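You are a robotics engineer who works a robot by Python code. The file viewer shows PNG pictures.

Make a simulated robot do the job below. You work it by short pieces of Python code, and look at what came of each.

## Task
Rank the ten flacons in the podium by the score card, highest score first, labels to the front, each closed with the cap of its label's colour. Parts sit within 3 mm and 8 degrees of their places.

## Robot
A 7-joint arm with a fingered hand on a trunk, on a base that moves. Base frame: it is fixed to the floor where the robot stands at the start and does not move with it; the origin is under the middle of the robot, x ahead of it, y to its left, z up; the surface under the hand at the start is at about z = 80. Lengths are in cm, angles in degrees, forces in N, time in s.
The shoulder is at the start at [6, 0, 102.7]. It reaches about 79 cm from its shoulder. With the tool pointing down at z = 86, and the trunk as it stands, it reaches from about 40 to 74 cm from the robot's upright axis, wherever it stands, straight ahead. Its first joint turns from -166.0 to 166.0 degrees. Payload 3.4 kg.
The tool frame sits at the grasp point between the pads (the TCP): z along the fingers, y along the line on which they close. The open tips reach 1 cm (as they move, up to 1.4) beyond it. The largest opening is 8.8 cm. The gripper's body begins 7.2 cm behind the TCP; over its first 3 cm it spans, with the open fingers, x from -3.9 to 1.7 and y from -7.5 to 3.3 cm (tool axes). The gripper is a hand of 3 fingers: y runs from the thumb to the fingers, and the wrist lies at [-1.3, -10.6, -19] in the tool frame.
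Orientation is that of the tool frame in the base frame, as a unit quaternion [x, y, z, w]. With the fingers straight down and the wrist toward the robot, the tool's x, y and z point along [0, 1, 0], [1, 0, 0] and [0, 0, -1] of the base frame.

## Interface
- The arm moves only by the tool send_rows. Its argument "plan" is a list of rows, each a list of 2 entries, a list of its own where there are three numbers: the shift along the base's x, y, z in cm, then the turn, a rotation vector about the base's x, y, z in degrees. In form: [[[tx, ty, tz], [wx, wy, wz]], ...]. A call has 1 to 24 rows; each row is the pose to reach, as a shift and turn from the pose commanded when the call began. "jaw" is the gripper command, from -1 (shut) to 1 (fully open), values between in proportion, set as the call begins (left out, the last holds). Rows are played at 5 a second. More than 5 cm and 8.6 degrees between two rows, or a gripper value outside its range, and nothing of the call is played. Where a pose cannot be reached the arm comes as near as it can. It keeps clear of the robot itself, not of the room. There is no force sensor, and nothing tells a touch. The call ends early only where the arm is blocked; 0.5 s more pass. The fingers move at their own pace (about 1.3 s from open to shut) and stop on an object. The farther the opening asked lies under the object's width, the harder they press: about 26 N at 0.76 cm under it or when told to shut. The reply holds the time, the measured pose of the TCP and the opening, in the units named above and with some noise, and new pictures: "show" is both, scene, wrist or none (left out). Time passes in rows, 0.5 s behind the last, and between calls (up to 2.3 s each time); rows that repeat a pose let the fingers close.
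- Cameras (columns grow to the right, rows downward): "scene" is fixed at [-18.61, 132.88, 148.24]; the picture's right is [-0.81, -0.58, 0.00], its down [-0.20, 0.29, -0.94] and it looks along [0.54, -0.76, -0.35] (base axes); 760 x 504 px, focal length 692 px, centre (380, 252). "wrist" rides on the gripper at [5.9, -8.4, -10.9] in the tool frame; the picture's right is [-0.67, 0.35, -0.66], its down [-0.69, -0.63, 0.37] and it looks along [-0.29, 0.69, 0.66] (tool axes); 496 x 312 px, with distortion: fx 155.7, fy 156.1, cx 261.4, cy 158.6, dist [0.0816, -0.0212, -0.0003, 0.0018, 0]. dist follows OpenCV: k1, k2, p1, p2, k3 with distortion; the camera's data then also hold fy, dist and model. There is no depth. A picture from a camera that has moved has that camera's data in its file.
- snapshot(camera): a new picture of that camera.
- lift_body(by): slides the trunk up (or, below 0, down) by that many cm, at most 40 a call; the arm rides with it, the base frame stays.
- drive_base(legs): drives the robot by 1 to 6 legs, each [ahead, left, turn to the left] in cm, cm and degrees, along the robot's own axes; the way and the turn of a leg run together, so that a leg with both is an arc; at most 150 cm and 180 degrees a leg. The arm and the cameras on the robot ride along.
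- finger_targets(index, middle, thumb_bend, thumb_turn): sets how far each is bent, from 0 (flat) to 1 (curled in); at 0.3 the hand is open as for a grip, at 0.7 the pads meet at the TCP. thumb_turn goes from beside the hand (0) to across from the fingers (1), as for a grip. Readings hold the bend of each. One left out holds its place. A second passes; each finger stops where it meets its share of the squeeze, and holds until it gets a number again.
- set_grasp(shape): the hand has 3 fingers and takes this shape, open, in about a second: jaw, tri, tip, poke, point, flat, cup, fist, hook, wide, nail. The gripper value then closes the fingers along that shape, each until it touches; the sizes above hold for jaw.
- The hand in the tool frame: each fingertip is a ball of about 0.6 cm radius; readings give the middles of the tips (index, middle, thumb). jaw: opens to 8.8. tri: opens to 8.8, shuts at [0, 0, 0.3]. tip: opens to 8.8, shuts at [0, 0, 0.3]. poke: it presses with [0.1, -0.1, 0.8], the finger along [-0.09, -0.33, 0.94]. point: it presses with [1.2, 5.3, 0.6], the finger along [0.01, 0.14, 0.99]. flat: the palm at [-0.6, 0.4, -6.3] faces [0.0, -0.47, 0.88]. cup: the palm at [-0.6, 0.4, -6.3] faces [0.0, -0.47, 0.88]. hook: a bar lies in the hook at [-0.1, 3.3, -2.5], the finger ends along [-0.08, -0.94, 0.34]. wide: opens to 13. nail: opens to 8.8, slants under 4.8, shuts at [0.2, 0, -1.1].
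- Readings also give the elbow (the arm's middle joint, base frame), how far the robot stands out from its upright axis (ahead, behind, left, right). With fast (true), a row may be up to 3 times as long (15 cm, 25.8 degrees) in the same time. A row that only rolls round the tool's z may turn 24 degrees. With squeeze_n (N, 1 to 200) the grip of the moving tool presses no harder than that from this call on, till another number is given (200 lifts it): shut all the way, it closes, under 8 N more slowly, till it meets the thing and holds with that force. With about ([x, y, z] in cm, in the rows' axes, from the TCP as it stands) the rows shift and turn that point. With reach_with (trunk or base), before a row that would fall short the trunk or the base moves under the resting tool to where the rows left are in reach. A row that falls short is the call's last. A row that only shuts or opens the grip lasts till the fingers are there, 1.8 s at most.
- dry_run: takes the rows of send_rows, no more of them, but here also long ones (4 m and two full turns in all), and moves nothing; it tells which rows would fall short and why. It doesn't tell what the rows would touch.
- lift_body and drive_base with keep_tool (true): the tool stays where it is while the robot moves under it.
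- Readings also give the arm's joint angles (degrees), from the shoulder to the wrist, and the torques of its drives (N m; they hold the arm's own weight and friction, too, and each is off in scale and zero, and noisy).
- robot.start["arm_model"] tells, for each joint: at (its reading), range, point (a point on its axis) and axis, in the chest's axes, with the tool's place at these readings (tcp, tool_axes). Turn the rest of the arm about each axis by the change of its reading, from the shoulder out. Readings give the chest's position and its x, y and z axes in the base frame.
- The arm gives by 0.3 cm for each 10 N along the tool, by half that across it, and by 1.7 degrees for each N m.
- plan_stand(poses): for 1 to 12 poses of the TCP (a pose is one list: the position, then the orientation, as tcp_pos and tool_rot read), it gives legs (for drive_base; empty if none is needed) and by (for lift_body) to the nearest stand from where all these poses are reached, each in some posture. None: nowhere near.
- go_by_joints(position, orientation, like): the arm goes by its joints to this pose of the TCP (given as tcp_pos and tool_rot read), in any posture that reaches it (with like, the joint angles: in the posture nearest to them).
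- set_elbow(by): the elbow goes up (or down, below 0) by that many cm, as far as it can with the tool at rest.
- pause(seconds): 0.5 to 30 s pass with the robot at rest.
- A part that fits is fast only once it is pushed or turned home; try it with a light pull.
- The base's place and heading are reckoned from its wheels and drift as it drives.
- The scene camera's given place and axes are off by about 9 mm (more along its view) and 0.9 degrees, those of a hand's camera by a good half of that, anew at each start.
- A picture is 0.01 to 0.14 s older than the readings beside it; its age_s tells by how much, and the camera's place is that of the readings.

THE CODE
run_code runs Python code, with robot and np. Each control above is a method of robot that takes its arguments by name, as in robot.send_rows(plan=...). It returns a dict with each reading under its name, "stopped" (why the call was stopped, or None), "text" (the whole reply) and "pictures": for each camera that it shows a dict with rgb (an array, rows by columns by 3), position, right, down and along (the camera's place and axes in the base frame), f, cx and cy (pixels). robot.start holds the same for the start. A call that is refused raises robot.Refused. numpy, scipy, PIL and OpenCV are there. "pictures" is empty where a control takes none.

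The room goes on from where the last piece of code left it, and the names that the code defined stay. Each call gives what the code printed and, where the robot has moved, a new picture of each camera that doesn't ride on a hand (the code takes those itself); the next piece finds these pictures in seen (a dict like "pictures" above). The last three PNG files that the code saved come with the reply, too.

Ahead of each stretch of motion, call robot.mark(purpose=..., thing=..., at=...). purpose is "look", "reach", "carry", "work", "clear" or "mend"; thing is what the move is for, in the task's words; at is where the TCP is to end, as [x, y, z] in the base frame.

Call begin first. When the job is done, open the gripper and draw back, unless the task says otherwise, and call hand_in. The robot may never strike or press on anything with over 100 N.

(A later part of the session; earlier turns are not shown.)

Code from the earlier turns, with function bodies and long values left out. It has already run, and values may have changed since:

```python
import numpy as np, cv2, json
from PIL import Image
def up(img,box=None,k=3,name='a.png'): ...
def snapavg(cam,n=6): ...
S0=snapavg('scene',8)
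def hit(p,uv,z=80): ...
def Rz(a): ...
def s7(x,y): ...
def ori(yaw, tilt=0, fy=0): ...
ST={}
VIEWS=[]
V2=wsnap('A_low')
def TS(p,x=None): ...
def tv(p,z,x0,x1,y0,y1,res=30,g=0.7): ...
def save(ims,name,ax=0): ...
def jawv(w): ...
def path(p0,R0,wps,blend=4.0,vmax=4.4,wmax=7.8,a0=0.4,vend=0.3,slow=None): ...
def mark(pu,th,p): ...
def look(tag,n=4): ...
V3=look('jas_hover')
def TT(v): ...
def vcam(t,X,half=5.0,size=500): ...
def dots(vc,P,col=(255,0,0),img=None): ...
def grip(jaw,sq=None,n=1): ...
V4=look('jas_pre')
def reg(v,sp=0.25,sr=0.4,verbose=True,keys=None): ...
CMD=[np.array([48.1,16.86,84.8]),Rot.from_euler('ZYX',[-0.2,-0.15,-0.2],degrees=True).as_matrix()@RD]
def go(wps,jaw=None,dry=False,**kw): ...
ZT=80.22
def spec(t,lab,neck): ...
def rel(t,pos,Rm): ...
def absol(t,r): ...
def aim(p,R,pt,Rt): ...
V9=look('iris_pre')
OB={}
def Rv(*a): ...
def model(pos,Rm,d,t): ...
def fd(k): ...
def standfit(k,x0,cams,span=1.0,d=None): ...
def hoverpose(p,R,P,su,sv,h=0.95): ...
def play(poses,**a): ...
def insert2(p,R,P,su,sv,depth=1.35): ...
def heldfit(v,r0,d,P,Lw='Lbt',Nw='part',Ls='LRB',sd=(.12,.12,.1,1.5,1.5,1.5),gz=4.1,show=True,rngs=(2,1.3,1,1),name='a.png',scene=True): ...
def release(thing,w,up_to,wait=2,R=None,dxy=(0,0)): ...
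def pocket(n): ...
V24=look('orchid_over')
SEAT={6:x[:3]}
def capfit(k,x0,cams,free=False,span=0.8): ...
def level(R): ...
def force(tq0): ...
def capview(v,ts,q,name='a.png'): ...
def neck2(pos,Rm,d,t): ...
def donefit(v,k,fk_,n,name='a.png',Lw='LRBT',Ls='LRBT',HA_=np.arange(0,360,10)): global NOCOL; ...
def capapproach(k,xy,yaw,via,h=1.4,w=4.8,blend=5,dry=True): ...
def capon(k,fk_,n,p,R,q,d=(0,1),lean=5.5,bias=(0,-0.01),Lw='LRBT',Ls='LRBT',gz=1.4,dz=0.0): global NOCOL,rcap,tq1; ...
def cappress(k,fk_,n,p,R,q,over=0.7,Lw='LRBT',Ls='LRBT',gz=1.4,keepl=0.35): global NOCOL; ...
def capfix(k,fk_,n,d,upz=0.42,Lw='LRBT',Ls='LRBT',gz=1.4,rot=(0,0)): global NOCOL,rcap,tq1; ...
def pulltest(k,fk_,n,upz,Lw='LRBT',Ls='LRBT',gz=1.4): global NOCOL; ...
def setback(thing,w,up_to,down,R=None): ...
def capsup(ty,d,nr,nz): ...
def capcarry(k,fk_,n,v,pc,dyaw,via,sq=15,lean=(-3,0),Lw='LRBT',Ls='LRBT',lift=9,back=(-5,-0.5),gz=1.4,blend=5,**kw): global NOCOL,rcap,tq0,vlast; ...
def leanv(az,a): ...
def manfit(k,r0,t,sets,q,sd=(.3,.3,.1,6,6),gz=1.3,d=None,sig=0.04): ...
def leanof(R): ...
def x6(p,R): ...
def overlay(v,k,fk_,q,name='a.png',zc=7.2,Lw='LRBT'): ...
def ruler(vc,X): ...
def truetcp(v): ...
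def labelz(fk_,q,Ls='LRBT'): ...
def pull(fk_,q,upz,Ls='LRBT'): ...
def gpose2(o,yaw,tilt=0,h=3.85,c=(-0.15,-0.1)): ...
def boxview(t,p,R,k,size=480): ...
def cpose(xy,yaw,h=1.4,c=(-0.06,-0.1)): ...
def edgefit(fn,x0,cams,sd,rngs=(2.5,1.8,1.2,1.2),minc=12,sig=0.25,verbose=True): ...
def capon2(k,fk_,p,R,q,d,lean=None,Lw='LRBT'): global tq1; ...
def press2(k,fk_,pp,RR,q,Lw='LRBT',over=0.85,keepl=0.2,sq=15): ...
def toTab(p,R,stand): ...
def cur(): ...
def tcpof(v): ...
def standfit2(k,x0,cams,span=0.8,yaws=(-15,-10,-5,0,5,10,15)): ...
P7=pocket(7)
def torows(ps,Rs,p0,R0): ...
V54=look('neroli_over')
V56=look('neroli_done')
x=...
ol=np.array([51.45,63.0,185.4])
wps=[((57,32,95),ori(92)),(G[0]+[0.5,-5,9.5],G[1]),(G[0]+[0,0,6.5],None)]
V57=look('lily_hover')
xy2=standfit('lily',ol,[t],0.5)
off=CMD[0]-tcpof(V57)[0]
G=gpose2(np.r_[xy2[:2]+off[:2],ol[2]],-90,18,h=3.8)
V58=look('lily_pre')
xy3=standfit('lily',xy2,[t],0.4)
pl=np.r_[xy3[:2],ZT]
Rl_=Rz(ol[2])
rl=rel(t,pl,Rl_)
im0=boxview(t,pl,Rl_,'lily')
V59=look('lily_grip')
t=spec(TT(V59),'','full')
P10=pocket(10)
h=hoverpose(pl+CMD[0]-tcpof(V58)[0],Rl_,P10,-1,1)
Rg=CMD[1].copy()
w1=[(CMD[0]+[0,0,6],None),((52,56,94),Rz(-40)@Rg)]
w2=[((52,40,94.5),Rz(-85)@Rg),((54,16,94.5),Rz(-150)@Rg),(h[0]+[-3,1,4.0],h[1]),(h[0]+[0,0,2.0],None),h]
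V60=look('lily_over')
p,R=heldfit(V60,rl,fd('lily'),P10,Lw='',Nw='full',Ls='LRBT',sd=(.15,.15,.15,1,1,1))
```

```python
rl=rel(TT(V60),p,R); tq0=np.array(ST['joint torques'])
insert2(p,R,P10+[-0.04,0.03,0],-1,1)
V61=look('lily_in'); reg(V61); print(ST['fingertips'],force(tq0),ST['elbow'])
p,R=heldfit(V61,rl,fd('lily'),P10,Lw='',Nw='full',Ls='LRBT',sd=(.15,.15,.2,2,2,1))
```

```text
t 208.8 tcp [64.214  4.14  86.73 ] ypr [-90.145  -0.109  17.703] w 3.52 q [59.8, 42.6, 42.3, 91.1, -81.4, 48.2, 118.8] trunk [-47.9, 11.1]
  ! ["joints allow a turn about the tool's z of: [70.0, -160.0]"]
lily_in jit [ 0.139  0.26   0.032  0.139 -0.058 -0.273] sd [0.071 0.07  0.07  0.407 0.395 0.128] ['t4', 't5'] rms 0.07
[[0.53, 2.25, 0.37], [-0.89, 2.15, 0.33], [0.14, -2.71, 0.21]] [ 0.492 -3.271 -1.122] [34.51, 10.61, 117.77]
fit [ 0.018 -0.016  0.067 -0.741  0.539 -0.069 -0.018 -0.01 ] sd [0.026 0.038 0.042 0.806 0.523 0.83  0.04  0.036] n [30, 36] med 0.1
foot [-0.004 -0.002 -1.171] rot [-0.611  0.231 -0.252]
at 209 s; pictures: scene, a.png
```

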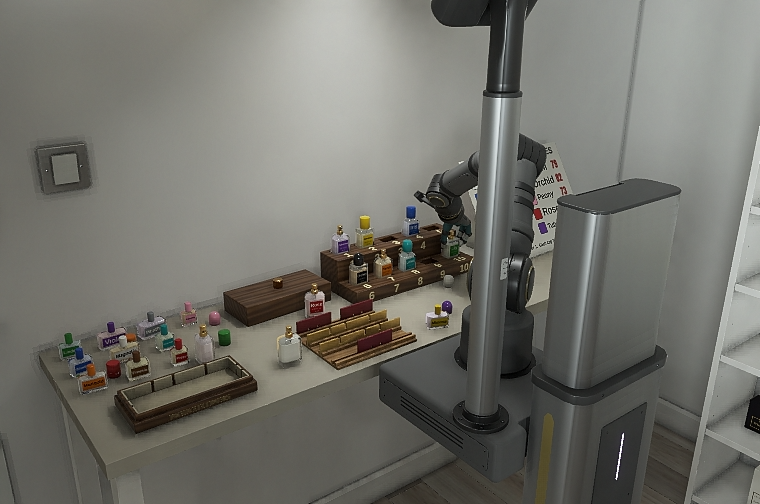

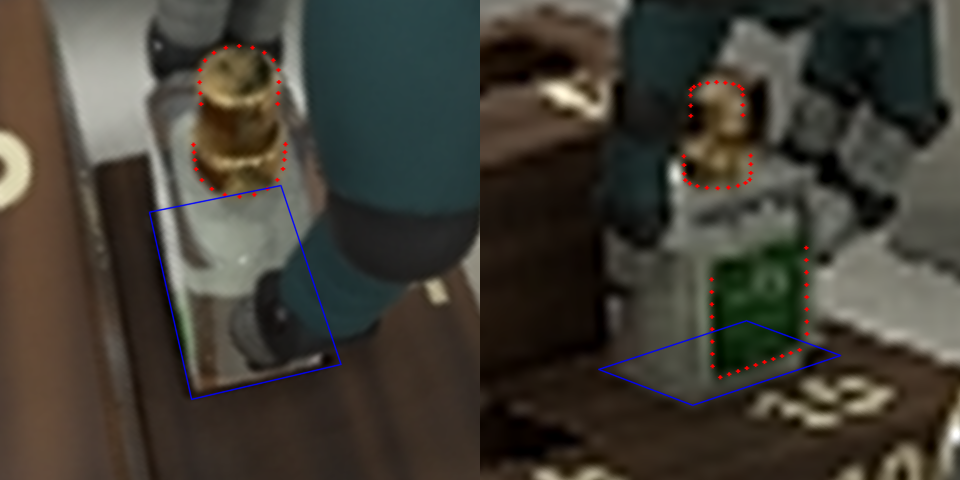

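```python
release('Lily flacon',6.0,92.4,R=ori(-88,14))
V62=look('lily_done'); reg(V62); S=snapavg('scene',6); ts=spec(TS(S),'LRBT','full'); t=spec(TT(V62),'','full')
x=edgefit(lambda x,c: model(np.r_[x[:2],x[3]],Rz(x[2]),fd('lily'),c),np.r_[P10[:2],0,P10[2]-1.33],[t,ts],[.2,.2,2,.1],minc=6); print(x[:2]-P10[:2],x[3]-P10[2]); SEAT[10]=np.r_[x[:2],P10[2]-1.35]
print('CMD-true',CMD[0]-truetcp(V62))
x=capfit('purple',[44.68,23.28],[TT(V2),TT(V3),TT(V4),TT(V9)],span=0.1)
xc=x+[-0.1,0.05]
G=cpose(xc,-95)
V63,pc,rt_=capapproach('purple',xc,-95,[((54,14,92.5),ori(-92,6)),(G[0]+[1,-1,8],G[1])],h=1.15)
```

```text
t 211.6 tcp [64.152  4.173 92.45 ] ypr [-88.233  -0.295  14.189] w 6.0 q [61.6, 39.3, 47.3, 85.8, -73.0, 55.2, 105.0] trunk [-47.9, 11.1]
  ! ["joints allow a turn about the tool's z of: [60.0, -150.0]"]
lily_done jit [ 0.     0.206 -0.194  0.214  0.014 -0.138] sd [0.1   0.117 0.081 0.443 0.368 0.125] ['t4', 't5'] rms 0.07
fit [64.254  4.516 -0.371 82.399] sd [0.01  0.015 0.889 0.019] n [30, 64] med 0.14
[ 0.046 -0.014] -1.3854233146253847
CMD-true [-0.138 -0.039 -0.05 ]
coarse [44.68 23.28] 131.7
fit [44.67 23.28] sd [0.006 0.005] n [40, 44, 42, 33] med 0.26
10 rows; every row is in reach
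t 214.3 tcp [44.778 23.072 81.74 ] ypr [-95.048  -0.203   0.157] w 4.74 q [61.7, 18.7, 57.9, 139.1, -68.9, 58.7, 143.6] trunk [-47.9, 11.1]
  ! ["joints allow a turn about the tool's z of: [160.0, -20.0]"]
[32.34, 19.49, 124.57]
coarse [44.77 23.33] 23.6
fit [44.736 23.377] sd [0.011 0.013] n [44] med 0.21
coarse [44.736 23.377] 26.3
fit [44.722 23.406] sd [0.011 0.013] n [32] med 0.15
rel tool [ 0.014 -0.272  1.505]
at 214 s; pictures: scene, a.png
```

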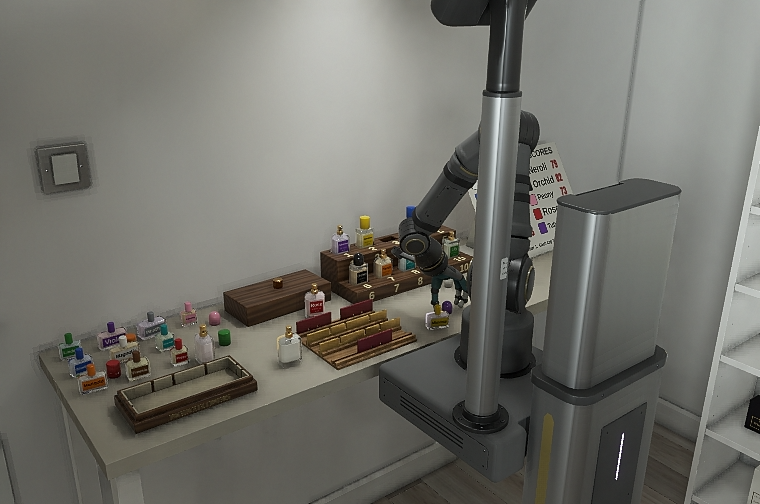

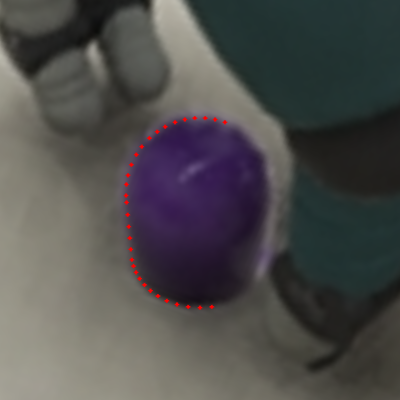

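```python
p,R,q=capcarry('purple','tube',1,V63,pc,95,[((55,28,96),ori(-35))],sq=9,lean=(0,0),lift=8,back=(-5,-1),gz=1.15)
```

```text
t 216.6 tcp [44.785 23.084 81.74 ] ypr [-95.048  -0.203   0.157] w 1.54 q [61.7, 18.7, 57.9, 139.1, -68.9, 58.7, 143.6] trunk [-47.9, 11.1]
  ! ["joints allow a turn about the tool's z of: [160.0, -20.0]"]
  tips [[0.48, 1.32, 0.3], [-0.99, 1.13, 0.35], [0.0, -1.74, 0.26]] bend [0.64, 0.65, 0.61, 1.0]
fit [-0.024 -0.038 -0.     0.15  -0.22   0.     0.   ] sd [0.019 0.026 0.029 1.484 1.178 0.06  0.05 ] n [32] med 0.16
at grip [-0.018 -0.022 -0.005] [ 0.177 -0.232]
18 rows; every row is in reach
t 220.8 tcp [72.711 33.622 97.73 ] ypr [-0.306 -0.025 -0.16 ] w 1.42 q [30.4, 27.5, 34.3, 83.4, -21.7, 37.3, 9.2] trunk [-47.9, 11.1]
  ! ["joints allow a turn about the tool's z of: [90.0, -70.0]"]
[38.93, 19.89, 122.25] [[0.63, 1.24, 0.27], [-0.93, 1.11, 0.27], [0.02, -1.6, 0.24]]
purple_over jit [-0.01   0.077  0.066  0.039 -0.003 -0.181] sd [0.124 0.104 0.121 0.331 0.348 0.139] ['t1', 't2'] rms 0.08
fit [ 0.016  0.04  -0.072 -2.954  0.769  0.028  0.072  0.001 -0.018  0.076 -0.571] sd [0.034 0.021 0.04  1.118 1.475 0.021 0.031 0.017 0.018 0.037 0.414] n [82, 75] med 0.16
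cap-neck [ 0.173 -0.166  8.5  ] lean [-3.12   1.021] flacon-pocket [ 0.081 -0.058 -1.274]
at 221 s; pictures: scene, a.png
```

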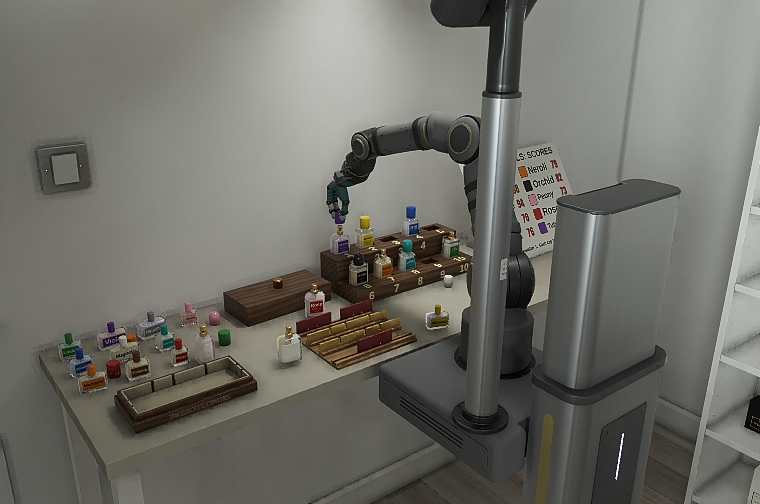

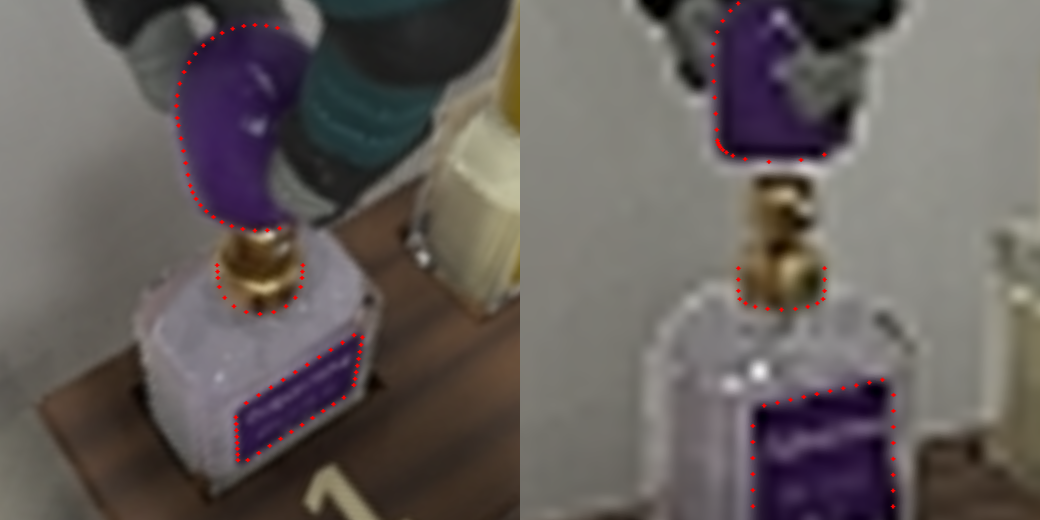

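```python
def capon3(k,fk_,p,R,q,Lw='LRBT',bias=(0,0),keepl=0.6):
    global tq0
    l=x6(p,R)[3:5]; Rt=Rv(l[0]*keepl,l[1]*keepl,0)@level(R); z0=p[2]-q[2]; qa=q+[bias[0],bias[1],0]
    play([aim(p,R,qa+[0,0,h],Rt) for h in (z0-0.2,7.7,7.1,6.6,6.25)])
    F1=force(tq0); c0,R0c=CMD[0].copy(),CMD[1].copy(); print('landed F',F1)
    play([(c0-[0,0,dz],R0c) for dz in (0.05,0.2,0.35)],jaw=-1,squeeze_n=1)
    v=look(k+'_on',6); reg(v,verbose=False); F=force(tq0); print(ST['fingertips'],'F',F)
    pp,RR=overlay(v,k,fk_,q,Lw=Lw); return pp,RR,F
pp,RR,F=capon3('purple','tube',p,R,q,bias=(0.02,-0.04))
```

```text
t 222.2 tcp [72.339 33.81  95.84 ] ypr [-0.315 -0.789  1.268] w 1.43 q [31.2, 27.9, 34.1, 87.1, -21.0, 32.3, 9.5] trunk [-47.9, 11.1]
  ! ["joints allow a turn about the tool's z of: [100.0, -80.0]"]
landed F [1.317 0.42  7.068]
t 223.4 tcp [72.201 33.883 95.07 ] ypr [-0.152 -0.539  1.311] w 1.43 q [31.1, 28.2, 33.8, 88.0, -21.2, 31.4, 9.7] trunk [-47.9, 11.1]
  ! ["joints allow a turn about the tool's z of: [100.0, -80.0]"]
[[0.49, 1.38, 0.38], [-0.83, 1.06, 0.39], [0.1, -1.76, 0.32]] F [-2.252 -0.576  3.424]
flacon shift [-0.047  0.03  -0.005]
cap if rigid [-0.109  0.069  5.718]
at 223 s; pictures: scene, a.png
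```

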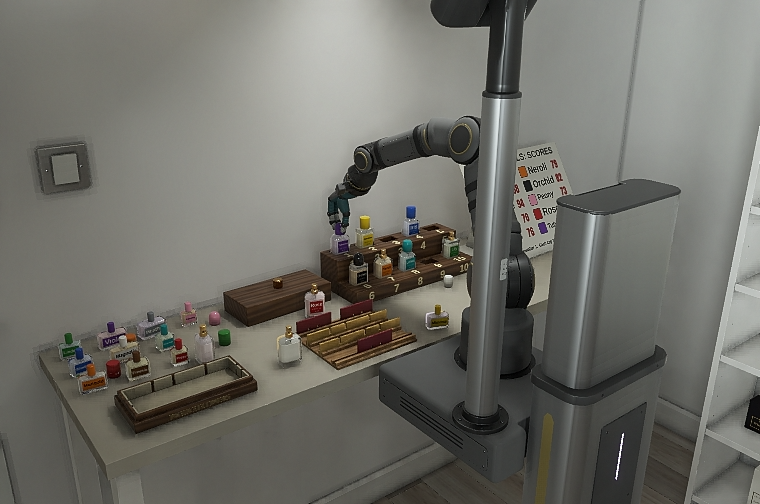

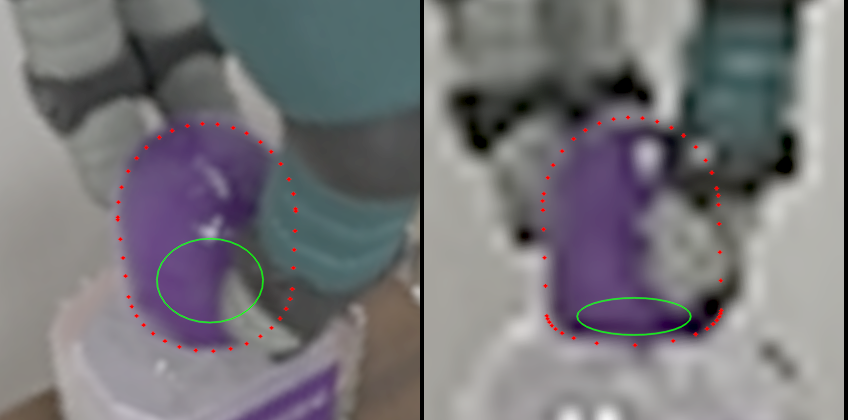

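```python
def press3(k,fk_,pp,RR,q,Lw='LRBT',over=0.85,sq=15):
    z=min(pp[2]-q[2],5.95); c0,R0c=CMD[0].copy(),CMD[1].copy(); e=np.r_[(q[:2]-pp[:2])*0.5,0]; D=z-5.72+over
    mark('work',k+' cap',c0-[0,0,D]); play([(c0+e*min(1,i/2+.5)-[0,0,dz*D],R0c) for i,dz in enumerate((0.05,0.3,0.65,1.0))],jaw=-1,squeeze_n=sq)
    v=look(k+'_press',6); reg(v,verbose=False); F=force(tq0); print(ST['fingertips'],'F',F)
    overlay(v,k,fk_,q,Lw=Lw,name='b.png'); return F
F=press3('purple','tube',pp,RR,q,over=0.7)
dz=pull('tube',q,1.1)
```

```text
t 224.6 tcp [72.495 33.848 95.11 ] ypr [-0.158 -1.019  1.384] w 1.29 q [30.7, 28.7, 33.4, 87.6, -21.6, 31.1, 9.8] trunk [-47.9, 11.1]
  ! ["joints allow a turn about the tool's z of: [100.0, -80.0]"]
[[0.5, 1.24, 0.33], [-1.01, 0.99, 0.36], [0.04, -1.59, 0.16]] F [-3.946 -0.191 13.404]
flacon shift [ 0.061 -0.001  0.016]
cap if rigid [0.088 0.061 5.625]
t 225.5 tcp [72.427 33.796 95.42 ] ypr [-0.313 -0.605  1.404] w 1.25 q [30.9, 28.1, 33.7, 87.3, -21.0, 32.1, 9.5] trunk [-47.9, 11.1]
  ! ["joints allow a turn about the tool's z of: [90.0, -80.0]"]
flacon rose by 0.22
at 226 s; pictures: scene, b.png
```

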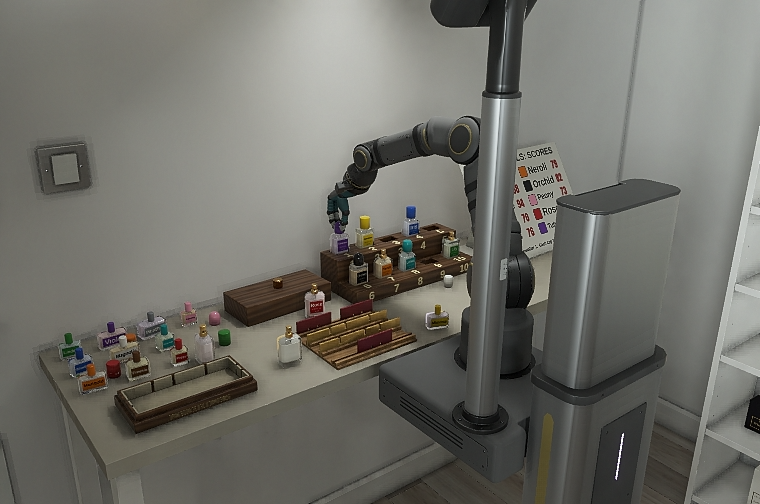

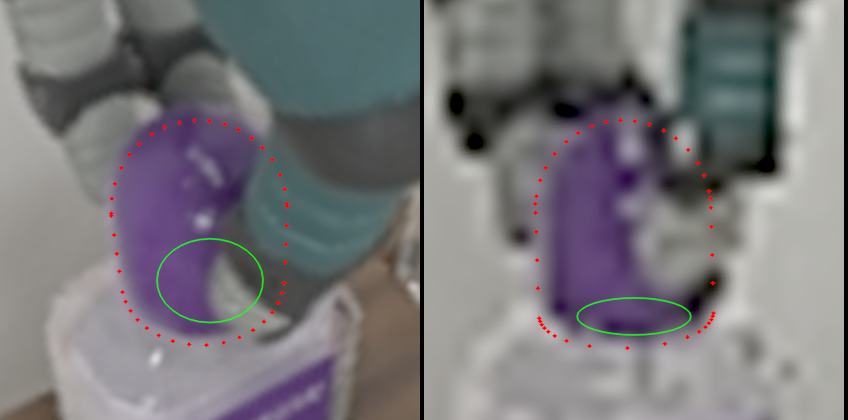

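```python
def release(thing,w,up_to,wait=2,R=None,dxy=(0,0),down=0.0):
    p0,R0_=CMD[0]-[0,0,down],CMD[1].copy(); tgt=np.r_[p0[:2]+dxy,up_to]
    mark('clear',thing,tgt)
    ps,Rs=path(p0,R0_,[(tgt,R)],vmax=3.0,a0=0.25,vend=0.5)
    return play([(p0,R0_)]*wait+list(zip(ps,Rs)),jaw=jawv(w))
release('purple cap',4.8,98.4,R=ori(2),down=0.2)
v=look('purple_done'); reg(v,verbose=False); rcap=rel(TT(v),q+[0,0,5.72],np.eye(3)); overlay(v,'purple','tube',q,name='b.png'); print('CMD-true',CMD[0]-truetcp(v))
byt={w['tag']:w for w in VIEWS}
cams=[spec(TT(V24),'LRBT','full'),spec(TT(V54),'LRBT','full'),spec(TT(V56),'LRBT','full'),spec(TS(S0),'','full')]
xp=standfit2('peony',[56.2,76.3,95],cams); OB['peony']=xp
ims=[boxview(spec(t,'LRBT','full'),np.r_[xp[:2],ZT],Rz(xp[2]),'peony',380) for t in (TT(V24),TS(S0),TT(V57),TT(V58))]
ts=TS(S0); print('box',hit(ts,[s7(1395,458),s7(1530,600)],83.8),hit(ts,[(30+800/4-.5,230+503/4-.5),(30+352/4-.5,230+645/4-.5),(30+893/4-.5,230+590/4-.5),(30+432/4-.5,230+745/4-.5)],83.8), hit(ts,[(30+908/4-.5,230+640/4-.5),(30+425/4-.5,230+812/4-.5)],ZT))
save([np.hstack(ims),np.hstack([tv(TT(V57),83.8,44,66,66,88,30,0.8),tv(ts,83.8,44,66,66,88,30,0.8)])],'a.png')
```

```text
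t 227.0 tcp [72.287 33.878 98.49 ] ypr [1.895 0.252 0.048] w 4.85 q [33.3, 28.0, 37.9, 82.9, -21.3, 38.4, 6.6] trunk [-47.9, 11.1]
  ! ["joints allow a turn about the tool's z of: [90.0, -70.0]"]
flacon shift [ 0.016  0.058 -0.002]
cap if rigid [0.   0.   5.72]
CMD-true [-0.115  0.032 -0.165]
coarse [56.2 76.4 95. ] 99.2
coarse [56.2 76.4 90.5] 100.4
fit [56.229 76.39  89.859] sd [0.02  0.022 1.229] n [62, 60, 61, 30] med 0.19
box [[49.689 74.275 83.8  ]
 [40.821 74.76  83.8  ]] [[49.495 74.221 83.8  ]
 [49.6   95.07  83.8  ]
 [39.767 74.376 83.8  ]
 [40.091 94.875 83.8  ]] [[40.957 73.252 80.22 ]
 [41.046 95.272 80.22 ]]
at 227 s; pictures: scene, b.png, a.png
```

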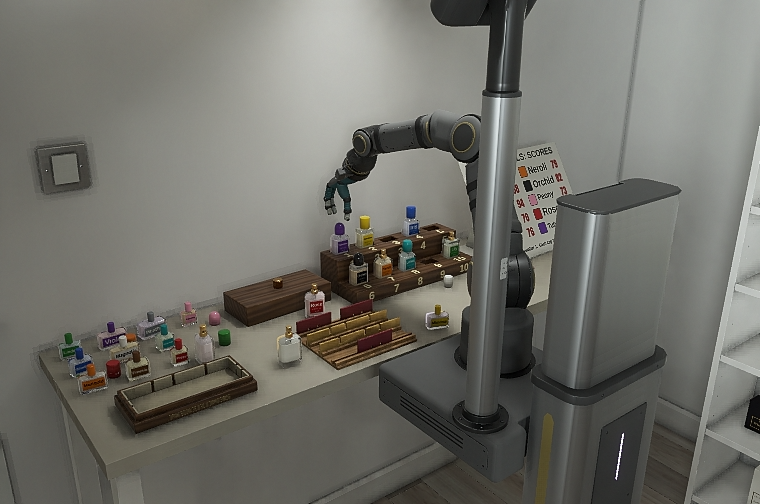

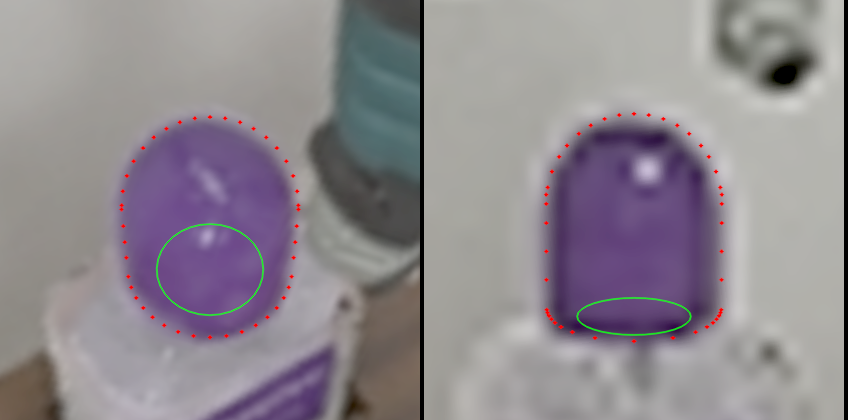

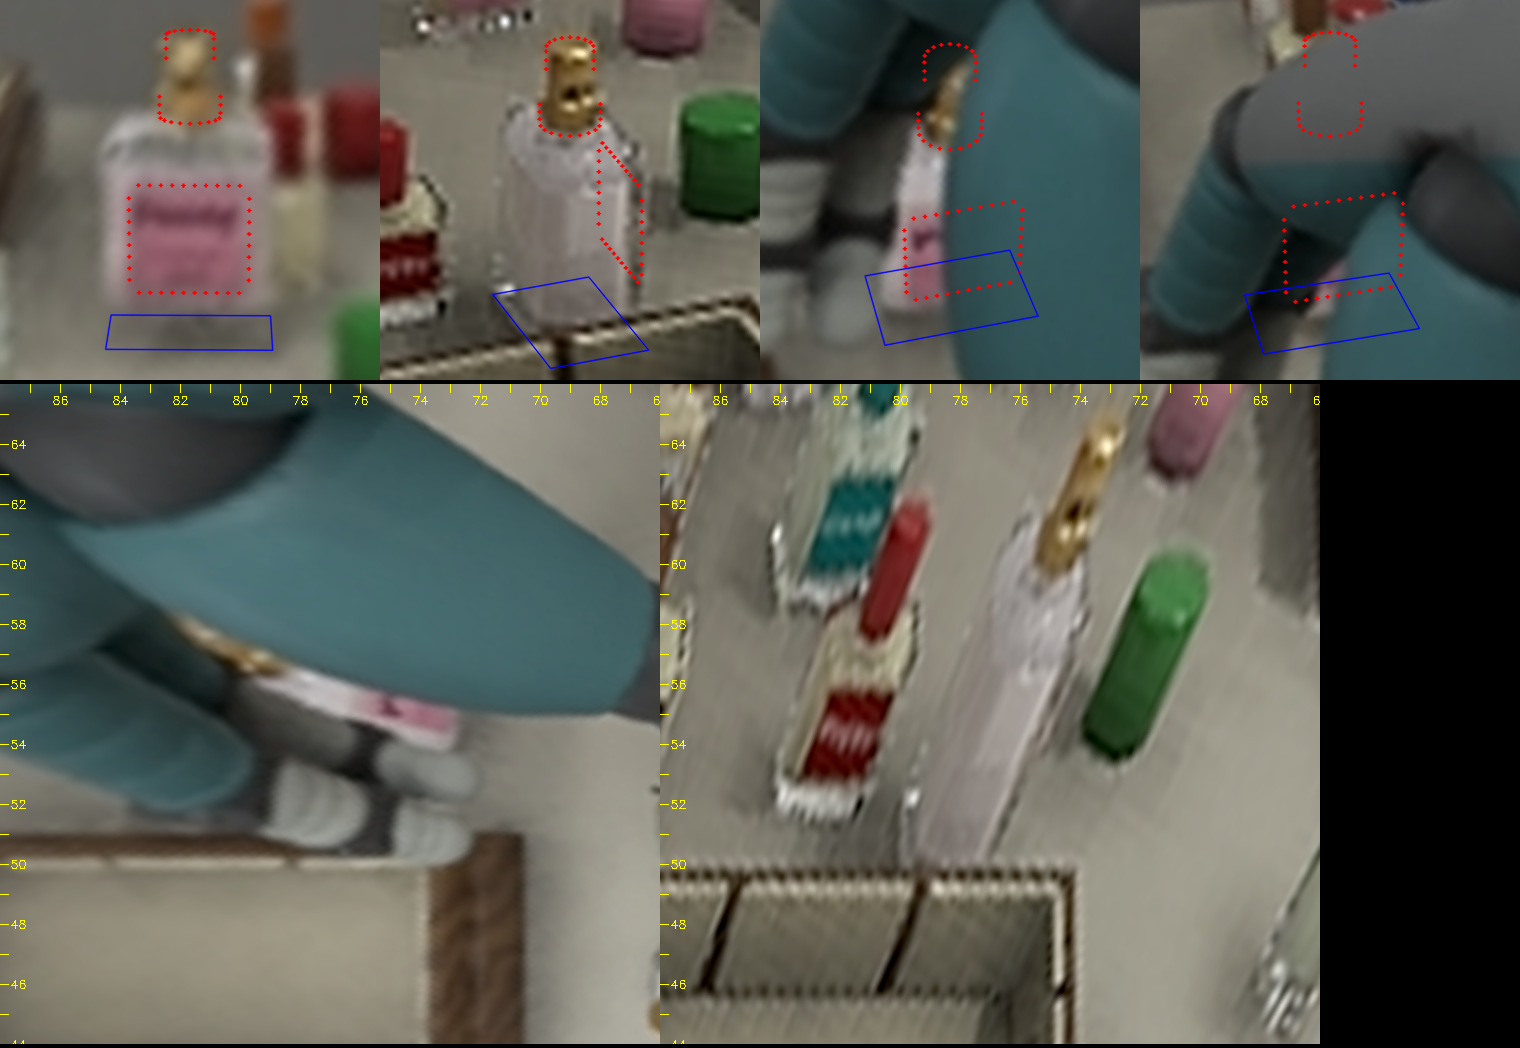

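```python
import inspect
S=snapavg('scene',6)
Image.fromarray(np.clip(S['rgb'],0,255).astype(np.uint8)).resize((1520,1008),Image.LANCZOS).save('a.png')
```

```text
at 227 s; pictures: a.png
```

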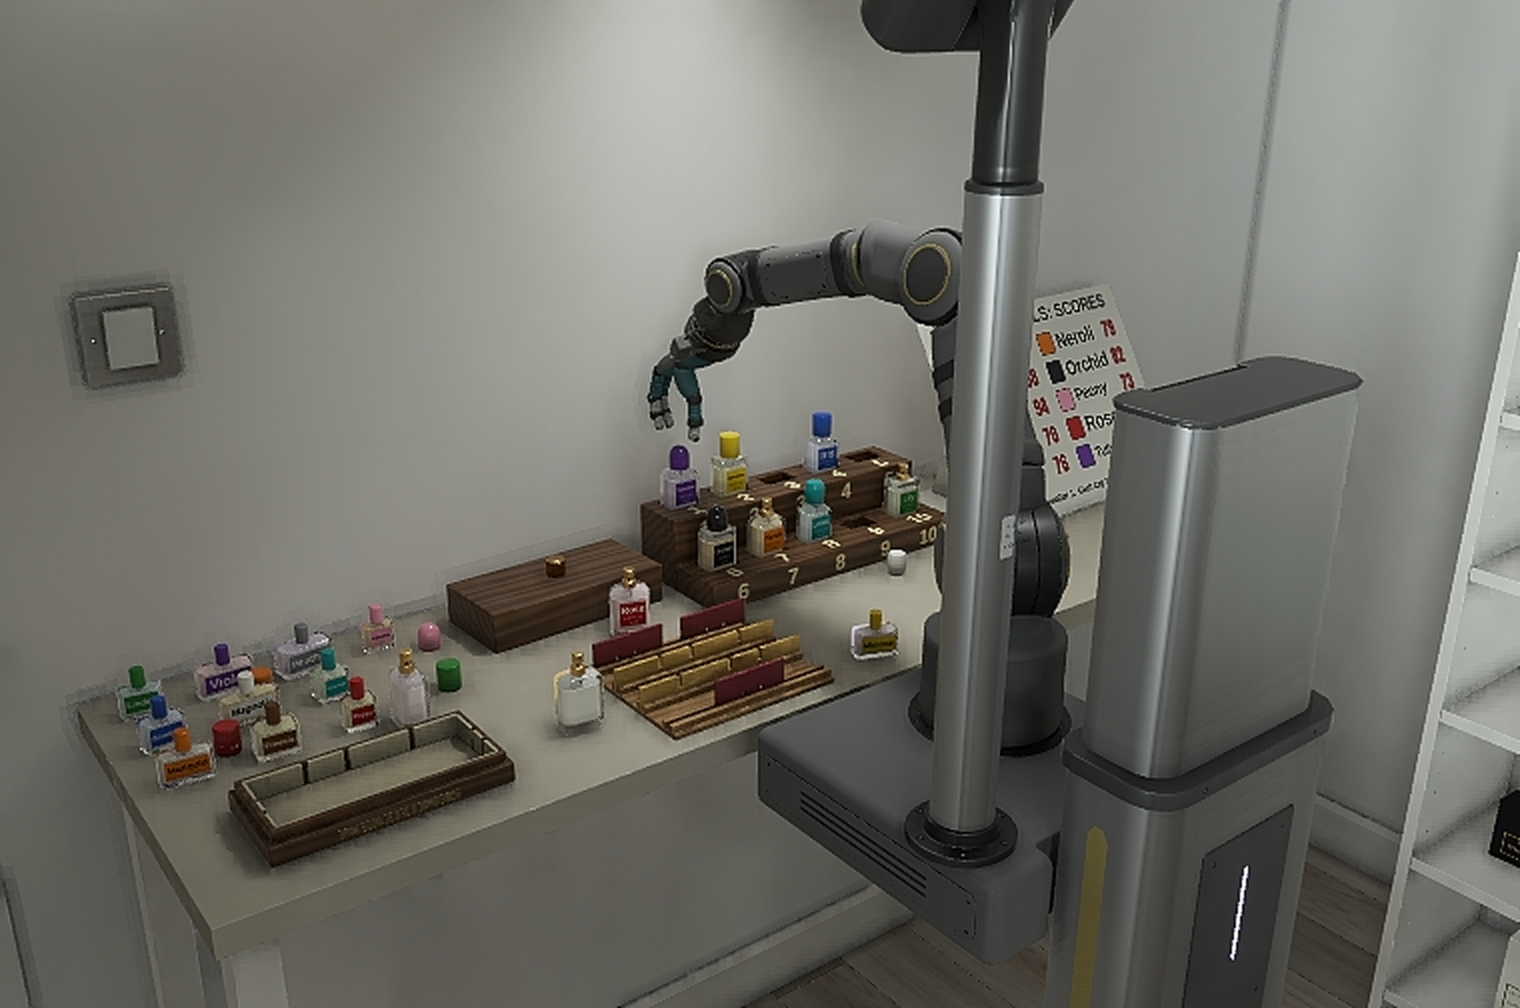

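```python
o=OB['peony']; G=gpose2(o,-90,18,h=3.8); print(G[0]); print(G[1])
H=(G[0]+[0,-1.0,6.5],G[1])
go([(np.array([66,45,100.0]),None),(np.array([57,70,96.0]),G[1]),H],dry=True)
go([(np.array([66,45,100.0]),None),(np.array([57,70,96.0]),G[1]),H,G],dry=True)
print(ST['elbow'],ST['joint angles'])
ts=TS(S)
vs=vcam(ts,np.array([57,76,83.]),12,900)
im=dots(vs,model(np.r_[o[:2],ZT],Rz(o[2]),fd('peony'),spec(ts,'','full'))[0])
Image.fromarray(im).save('a.png')
```

```text
[56.329 76.44  84.352]
[[ 0.002  1.     0.001]
 [ 0.951 -0.002  0.309]
 [ 0.309  0.    -0.951]]
13 rows; every row is in reach
15 rows; every row is in reach
[38.71, 19.13, 122.59] [33.3, 28.0, 37.9, 82.9, -21.3, 38.4, 6.6]
at 227 s; pictures: scene, a.png
```

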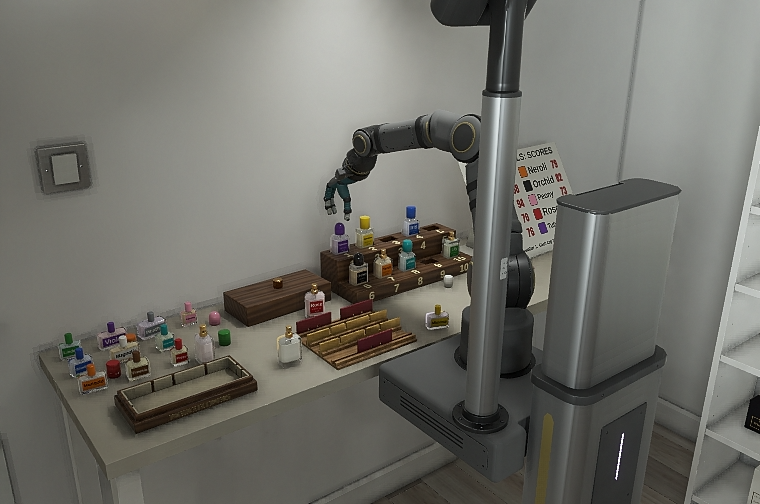

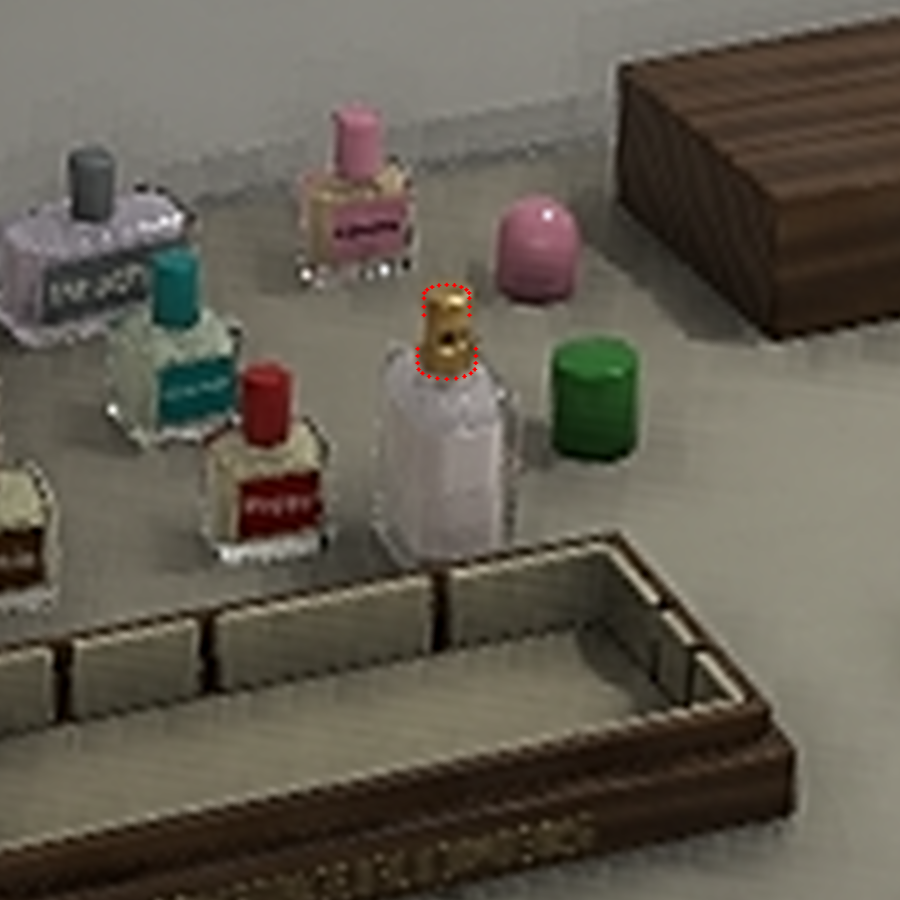

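```python
H=(G[0]+[0,-0.6,6.0],G[1])
mark('reach','Peony flacon',G[0])
go([(np.array([66,45,100.0]),None),(np.array([57,71,95.5]),G[1]),H],jaw=jawv(6.0),blend=6)
print(ST['elbow'])
v=look('peony_h',6); t=spec(TT(v),'','full')
print('off',CMD[0]-tcpof(v)[0])
Image.fromarray(boxview(t,np.r_[o[:2],ZT],Rz(o[2]),'peony',700)).save('a.png')
Image.fromarray(np.clip(v['rgb'],0,255).astype(np.uint8)).resize((1488,936),Image.LANCZOS).save('b.png')
```

```text
t 230.8 tcp [56.684 75.72  90.44 ] ypr [-0.33   0.233 18.161] w 6.17 q [-25.1, 30.8, 29.9, 95.1, -63.5, 34.1, 100.7] trunk [-47.9, 11.1]
  ! ["joints allow a turn about the tool's z of: [80.0, -150.0]"]
[43.13, 32.89, 121.48]
off [-0.389  0.015 -0.186]
at 231 s; pictures: scene, a.png, b.png
```

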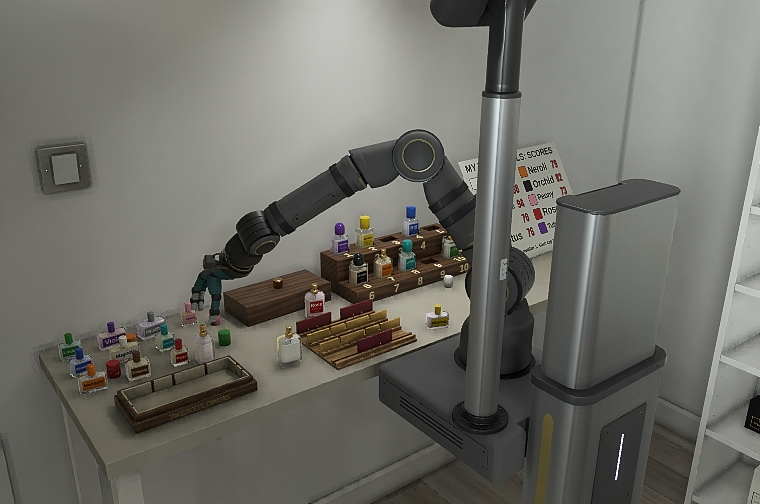

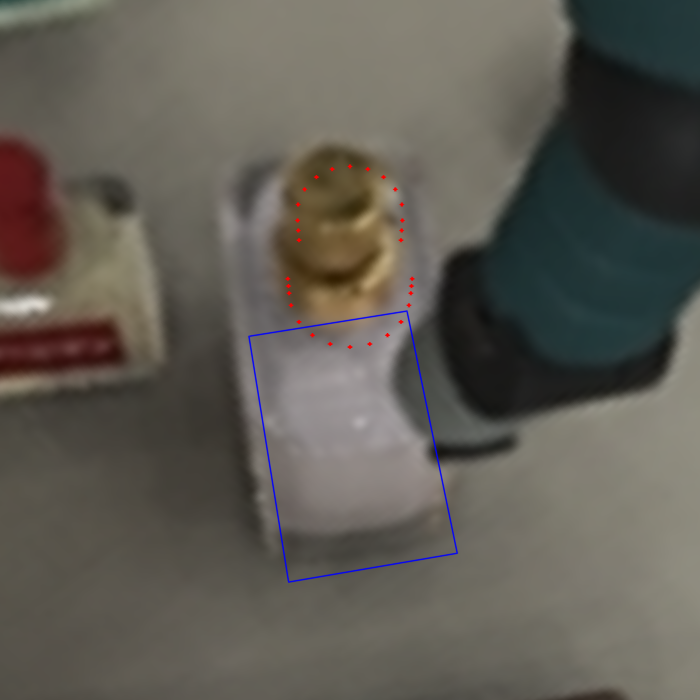

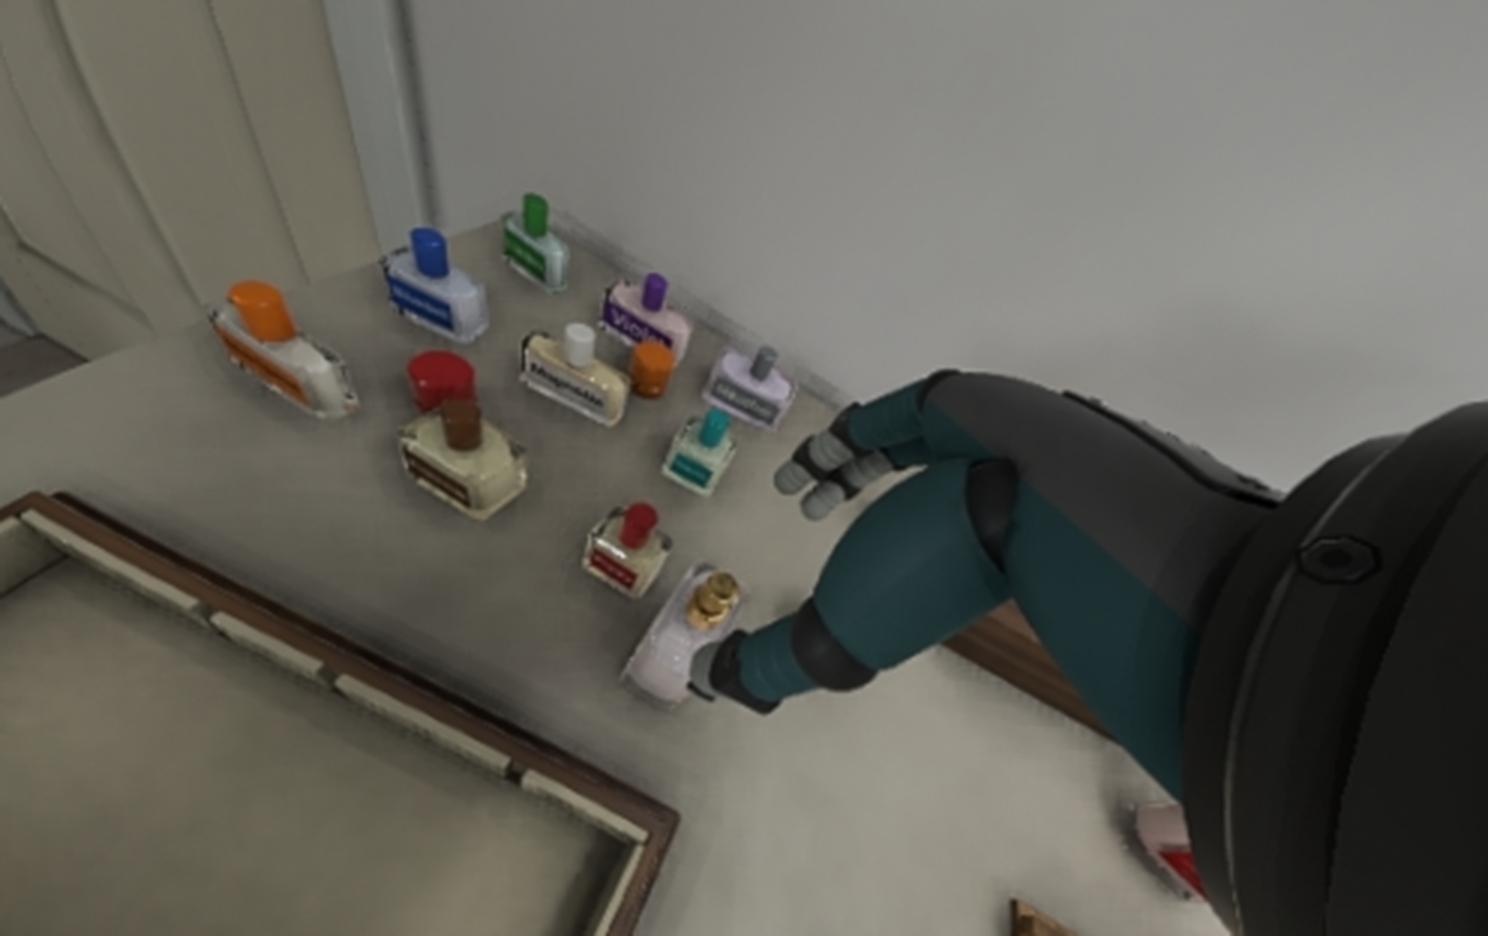

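```python
vph=v
x=standfit('peony',o,[t],span=0.8); print(x)
Image.fromarray(boxview(t,np.r_[x[:2],ZT],Rz(x[2]),'peony',700)).save('a.png')
def _sv(im,n):
    (im if isinstance(im,Image.Image) else Image.fromarray(np.clip(im,0,255).astype(np.uint8))).save(n)
_sv(tv(t,ZT+3.3,46,66,66,88,res=40),'b.png')
_sv(tv(t,ZT,52,80,72,104,res=30),'c.png')
```

```text
coarse [56.529 76.49  89.859] 25.4
fit [56.548 76.499 89.859] sd [ 0.017  0.011 10.   ] n [30] med 0.12
[56.548 76.499 89.859]
at 231 s; pictures: a.png, b.png, c.png
```

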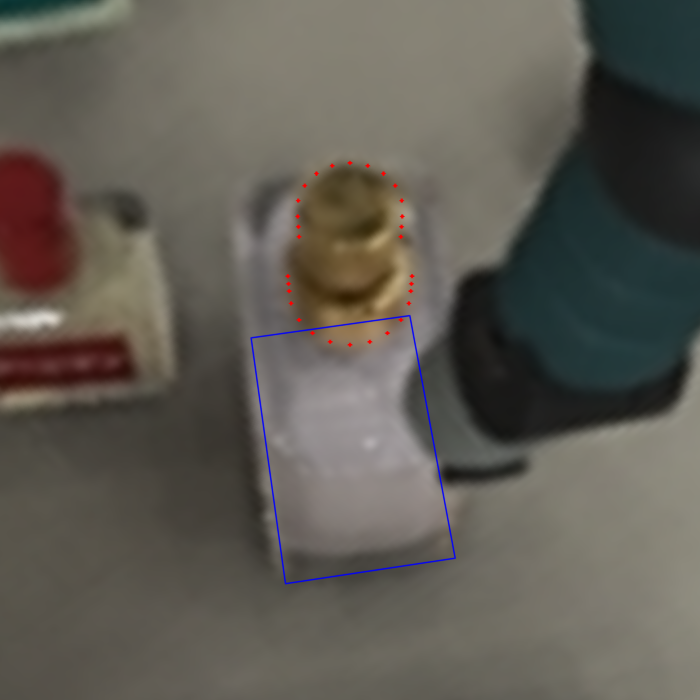

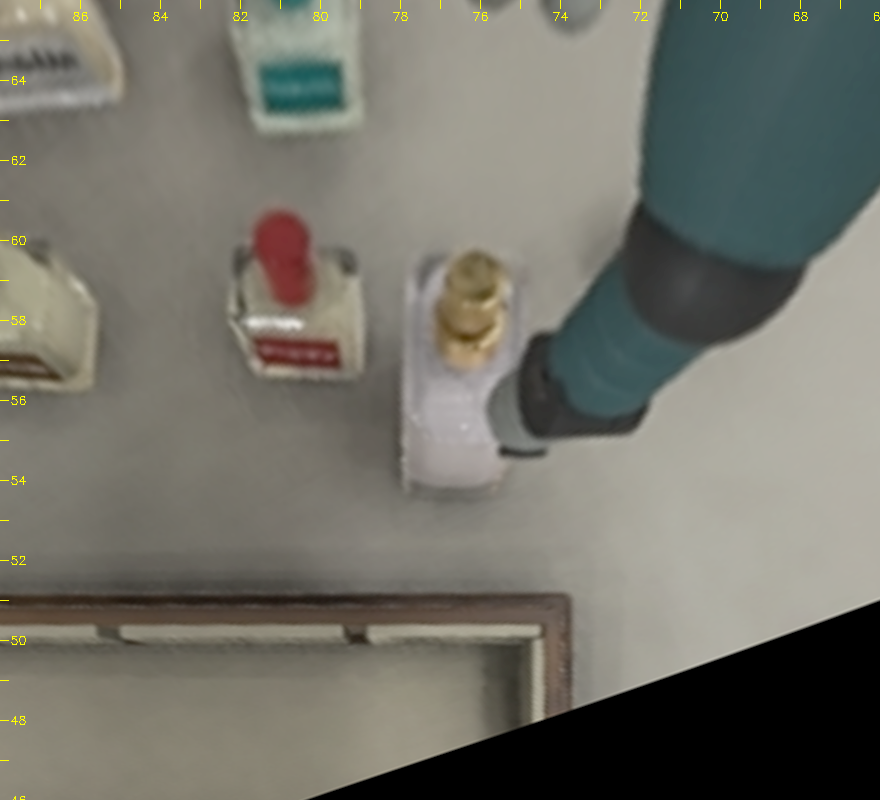

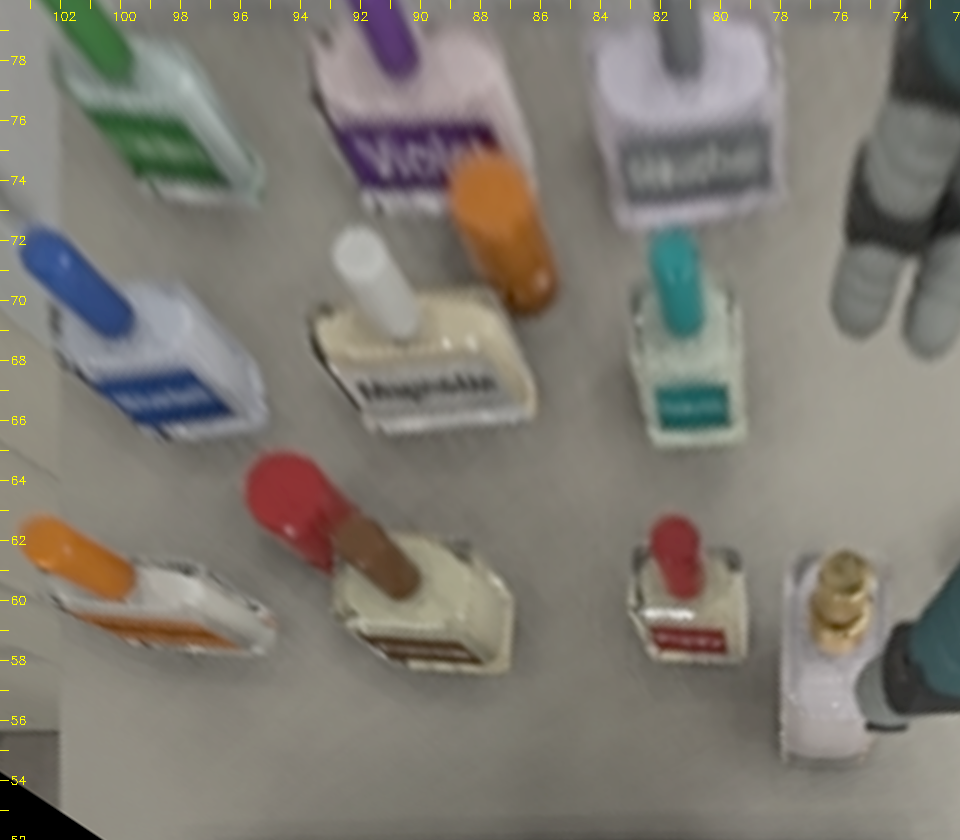

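```python
o=np.array([56.55,76.5,90.3]); off=CMD[0]-tcpof(v)[0]
G=gpose2(o,-90,18,h=3.8); G=(G[0]+off,G[1])
go([(G[0]+[0,0,3.5],G[1]),G],vend=0.2)
v=look('peony_pre',6); t=spec(TT(v),'','full')
x=standfit('peony',o,[t],span=0.5)
print('rel tool',tcpof(v)[1].T@(np.r_[x[:2],ZT+3.8]-tcpof(v)[0]))
_sv(boxview(t,np.r_[x[:2],ZT],Rz(x[2]),'peony',700),'a.png')
_sv(tv(t,ZT,50,64,70,84,res=50),'b.png')
```

```text
t 232.0 tcp [56.499 76.354 84.15 ] ypr [ 0.078  0.168 18.159] w 6.17 q [-31.5, 37.6, 22.6, 95.6, -74.7, 29.0, 113.6] trunk [-47.9, 11.1]
  ! ["joints allow a turn about the tool's z of: [80.0, -20.0]"]
coarse [56.35 76.4  90.3 ] 21.9
fit [56.382 76.39  90.3  ] sd [ 0.016  0.01  10.   ] n [25] med 0.16
rel tool [-0.165 -0.046  0.353]
at 232 s; pictures: scene, a.png, b.png
```

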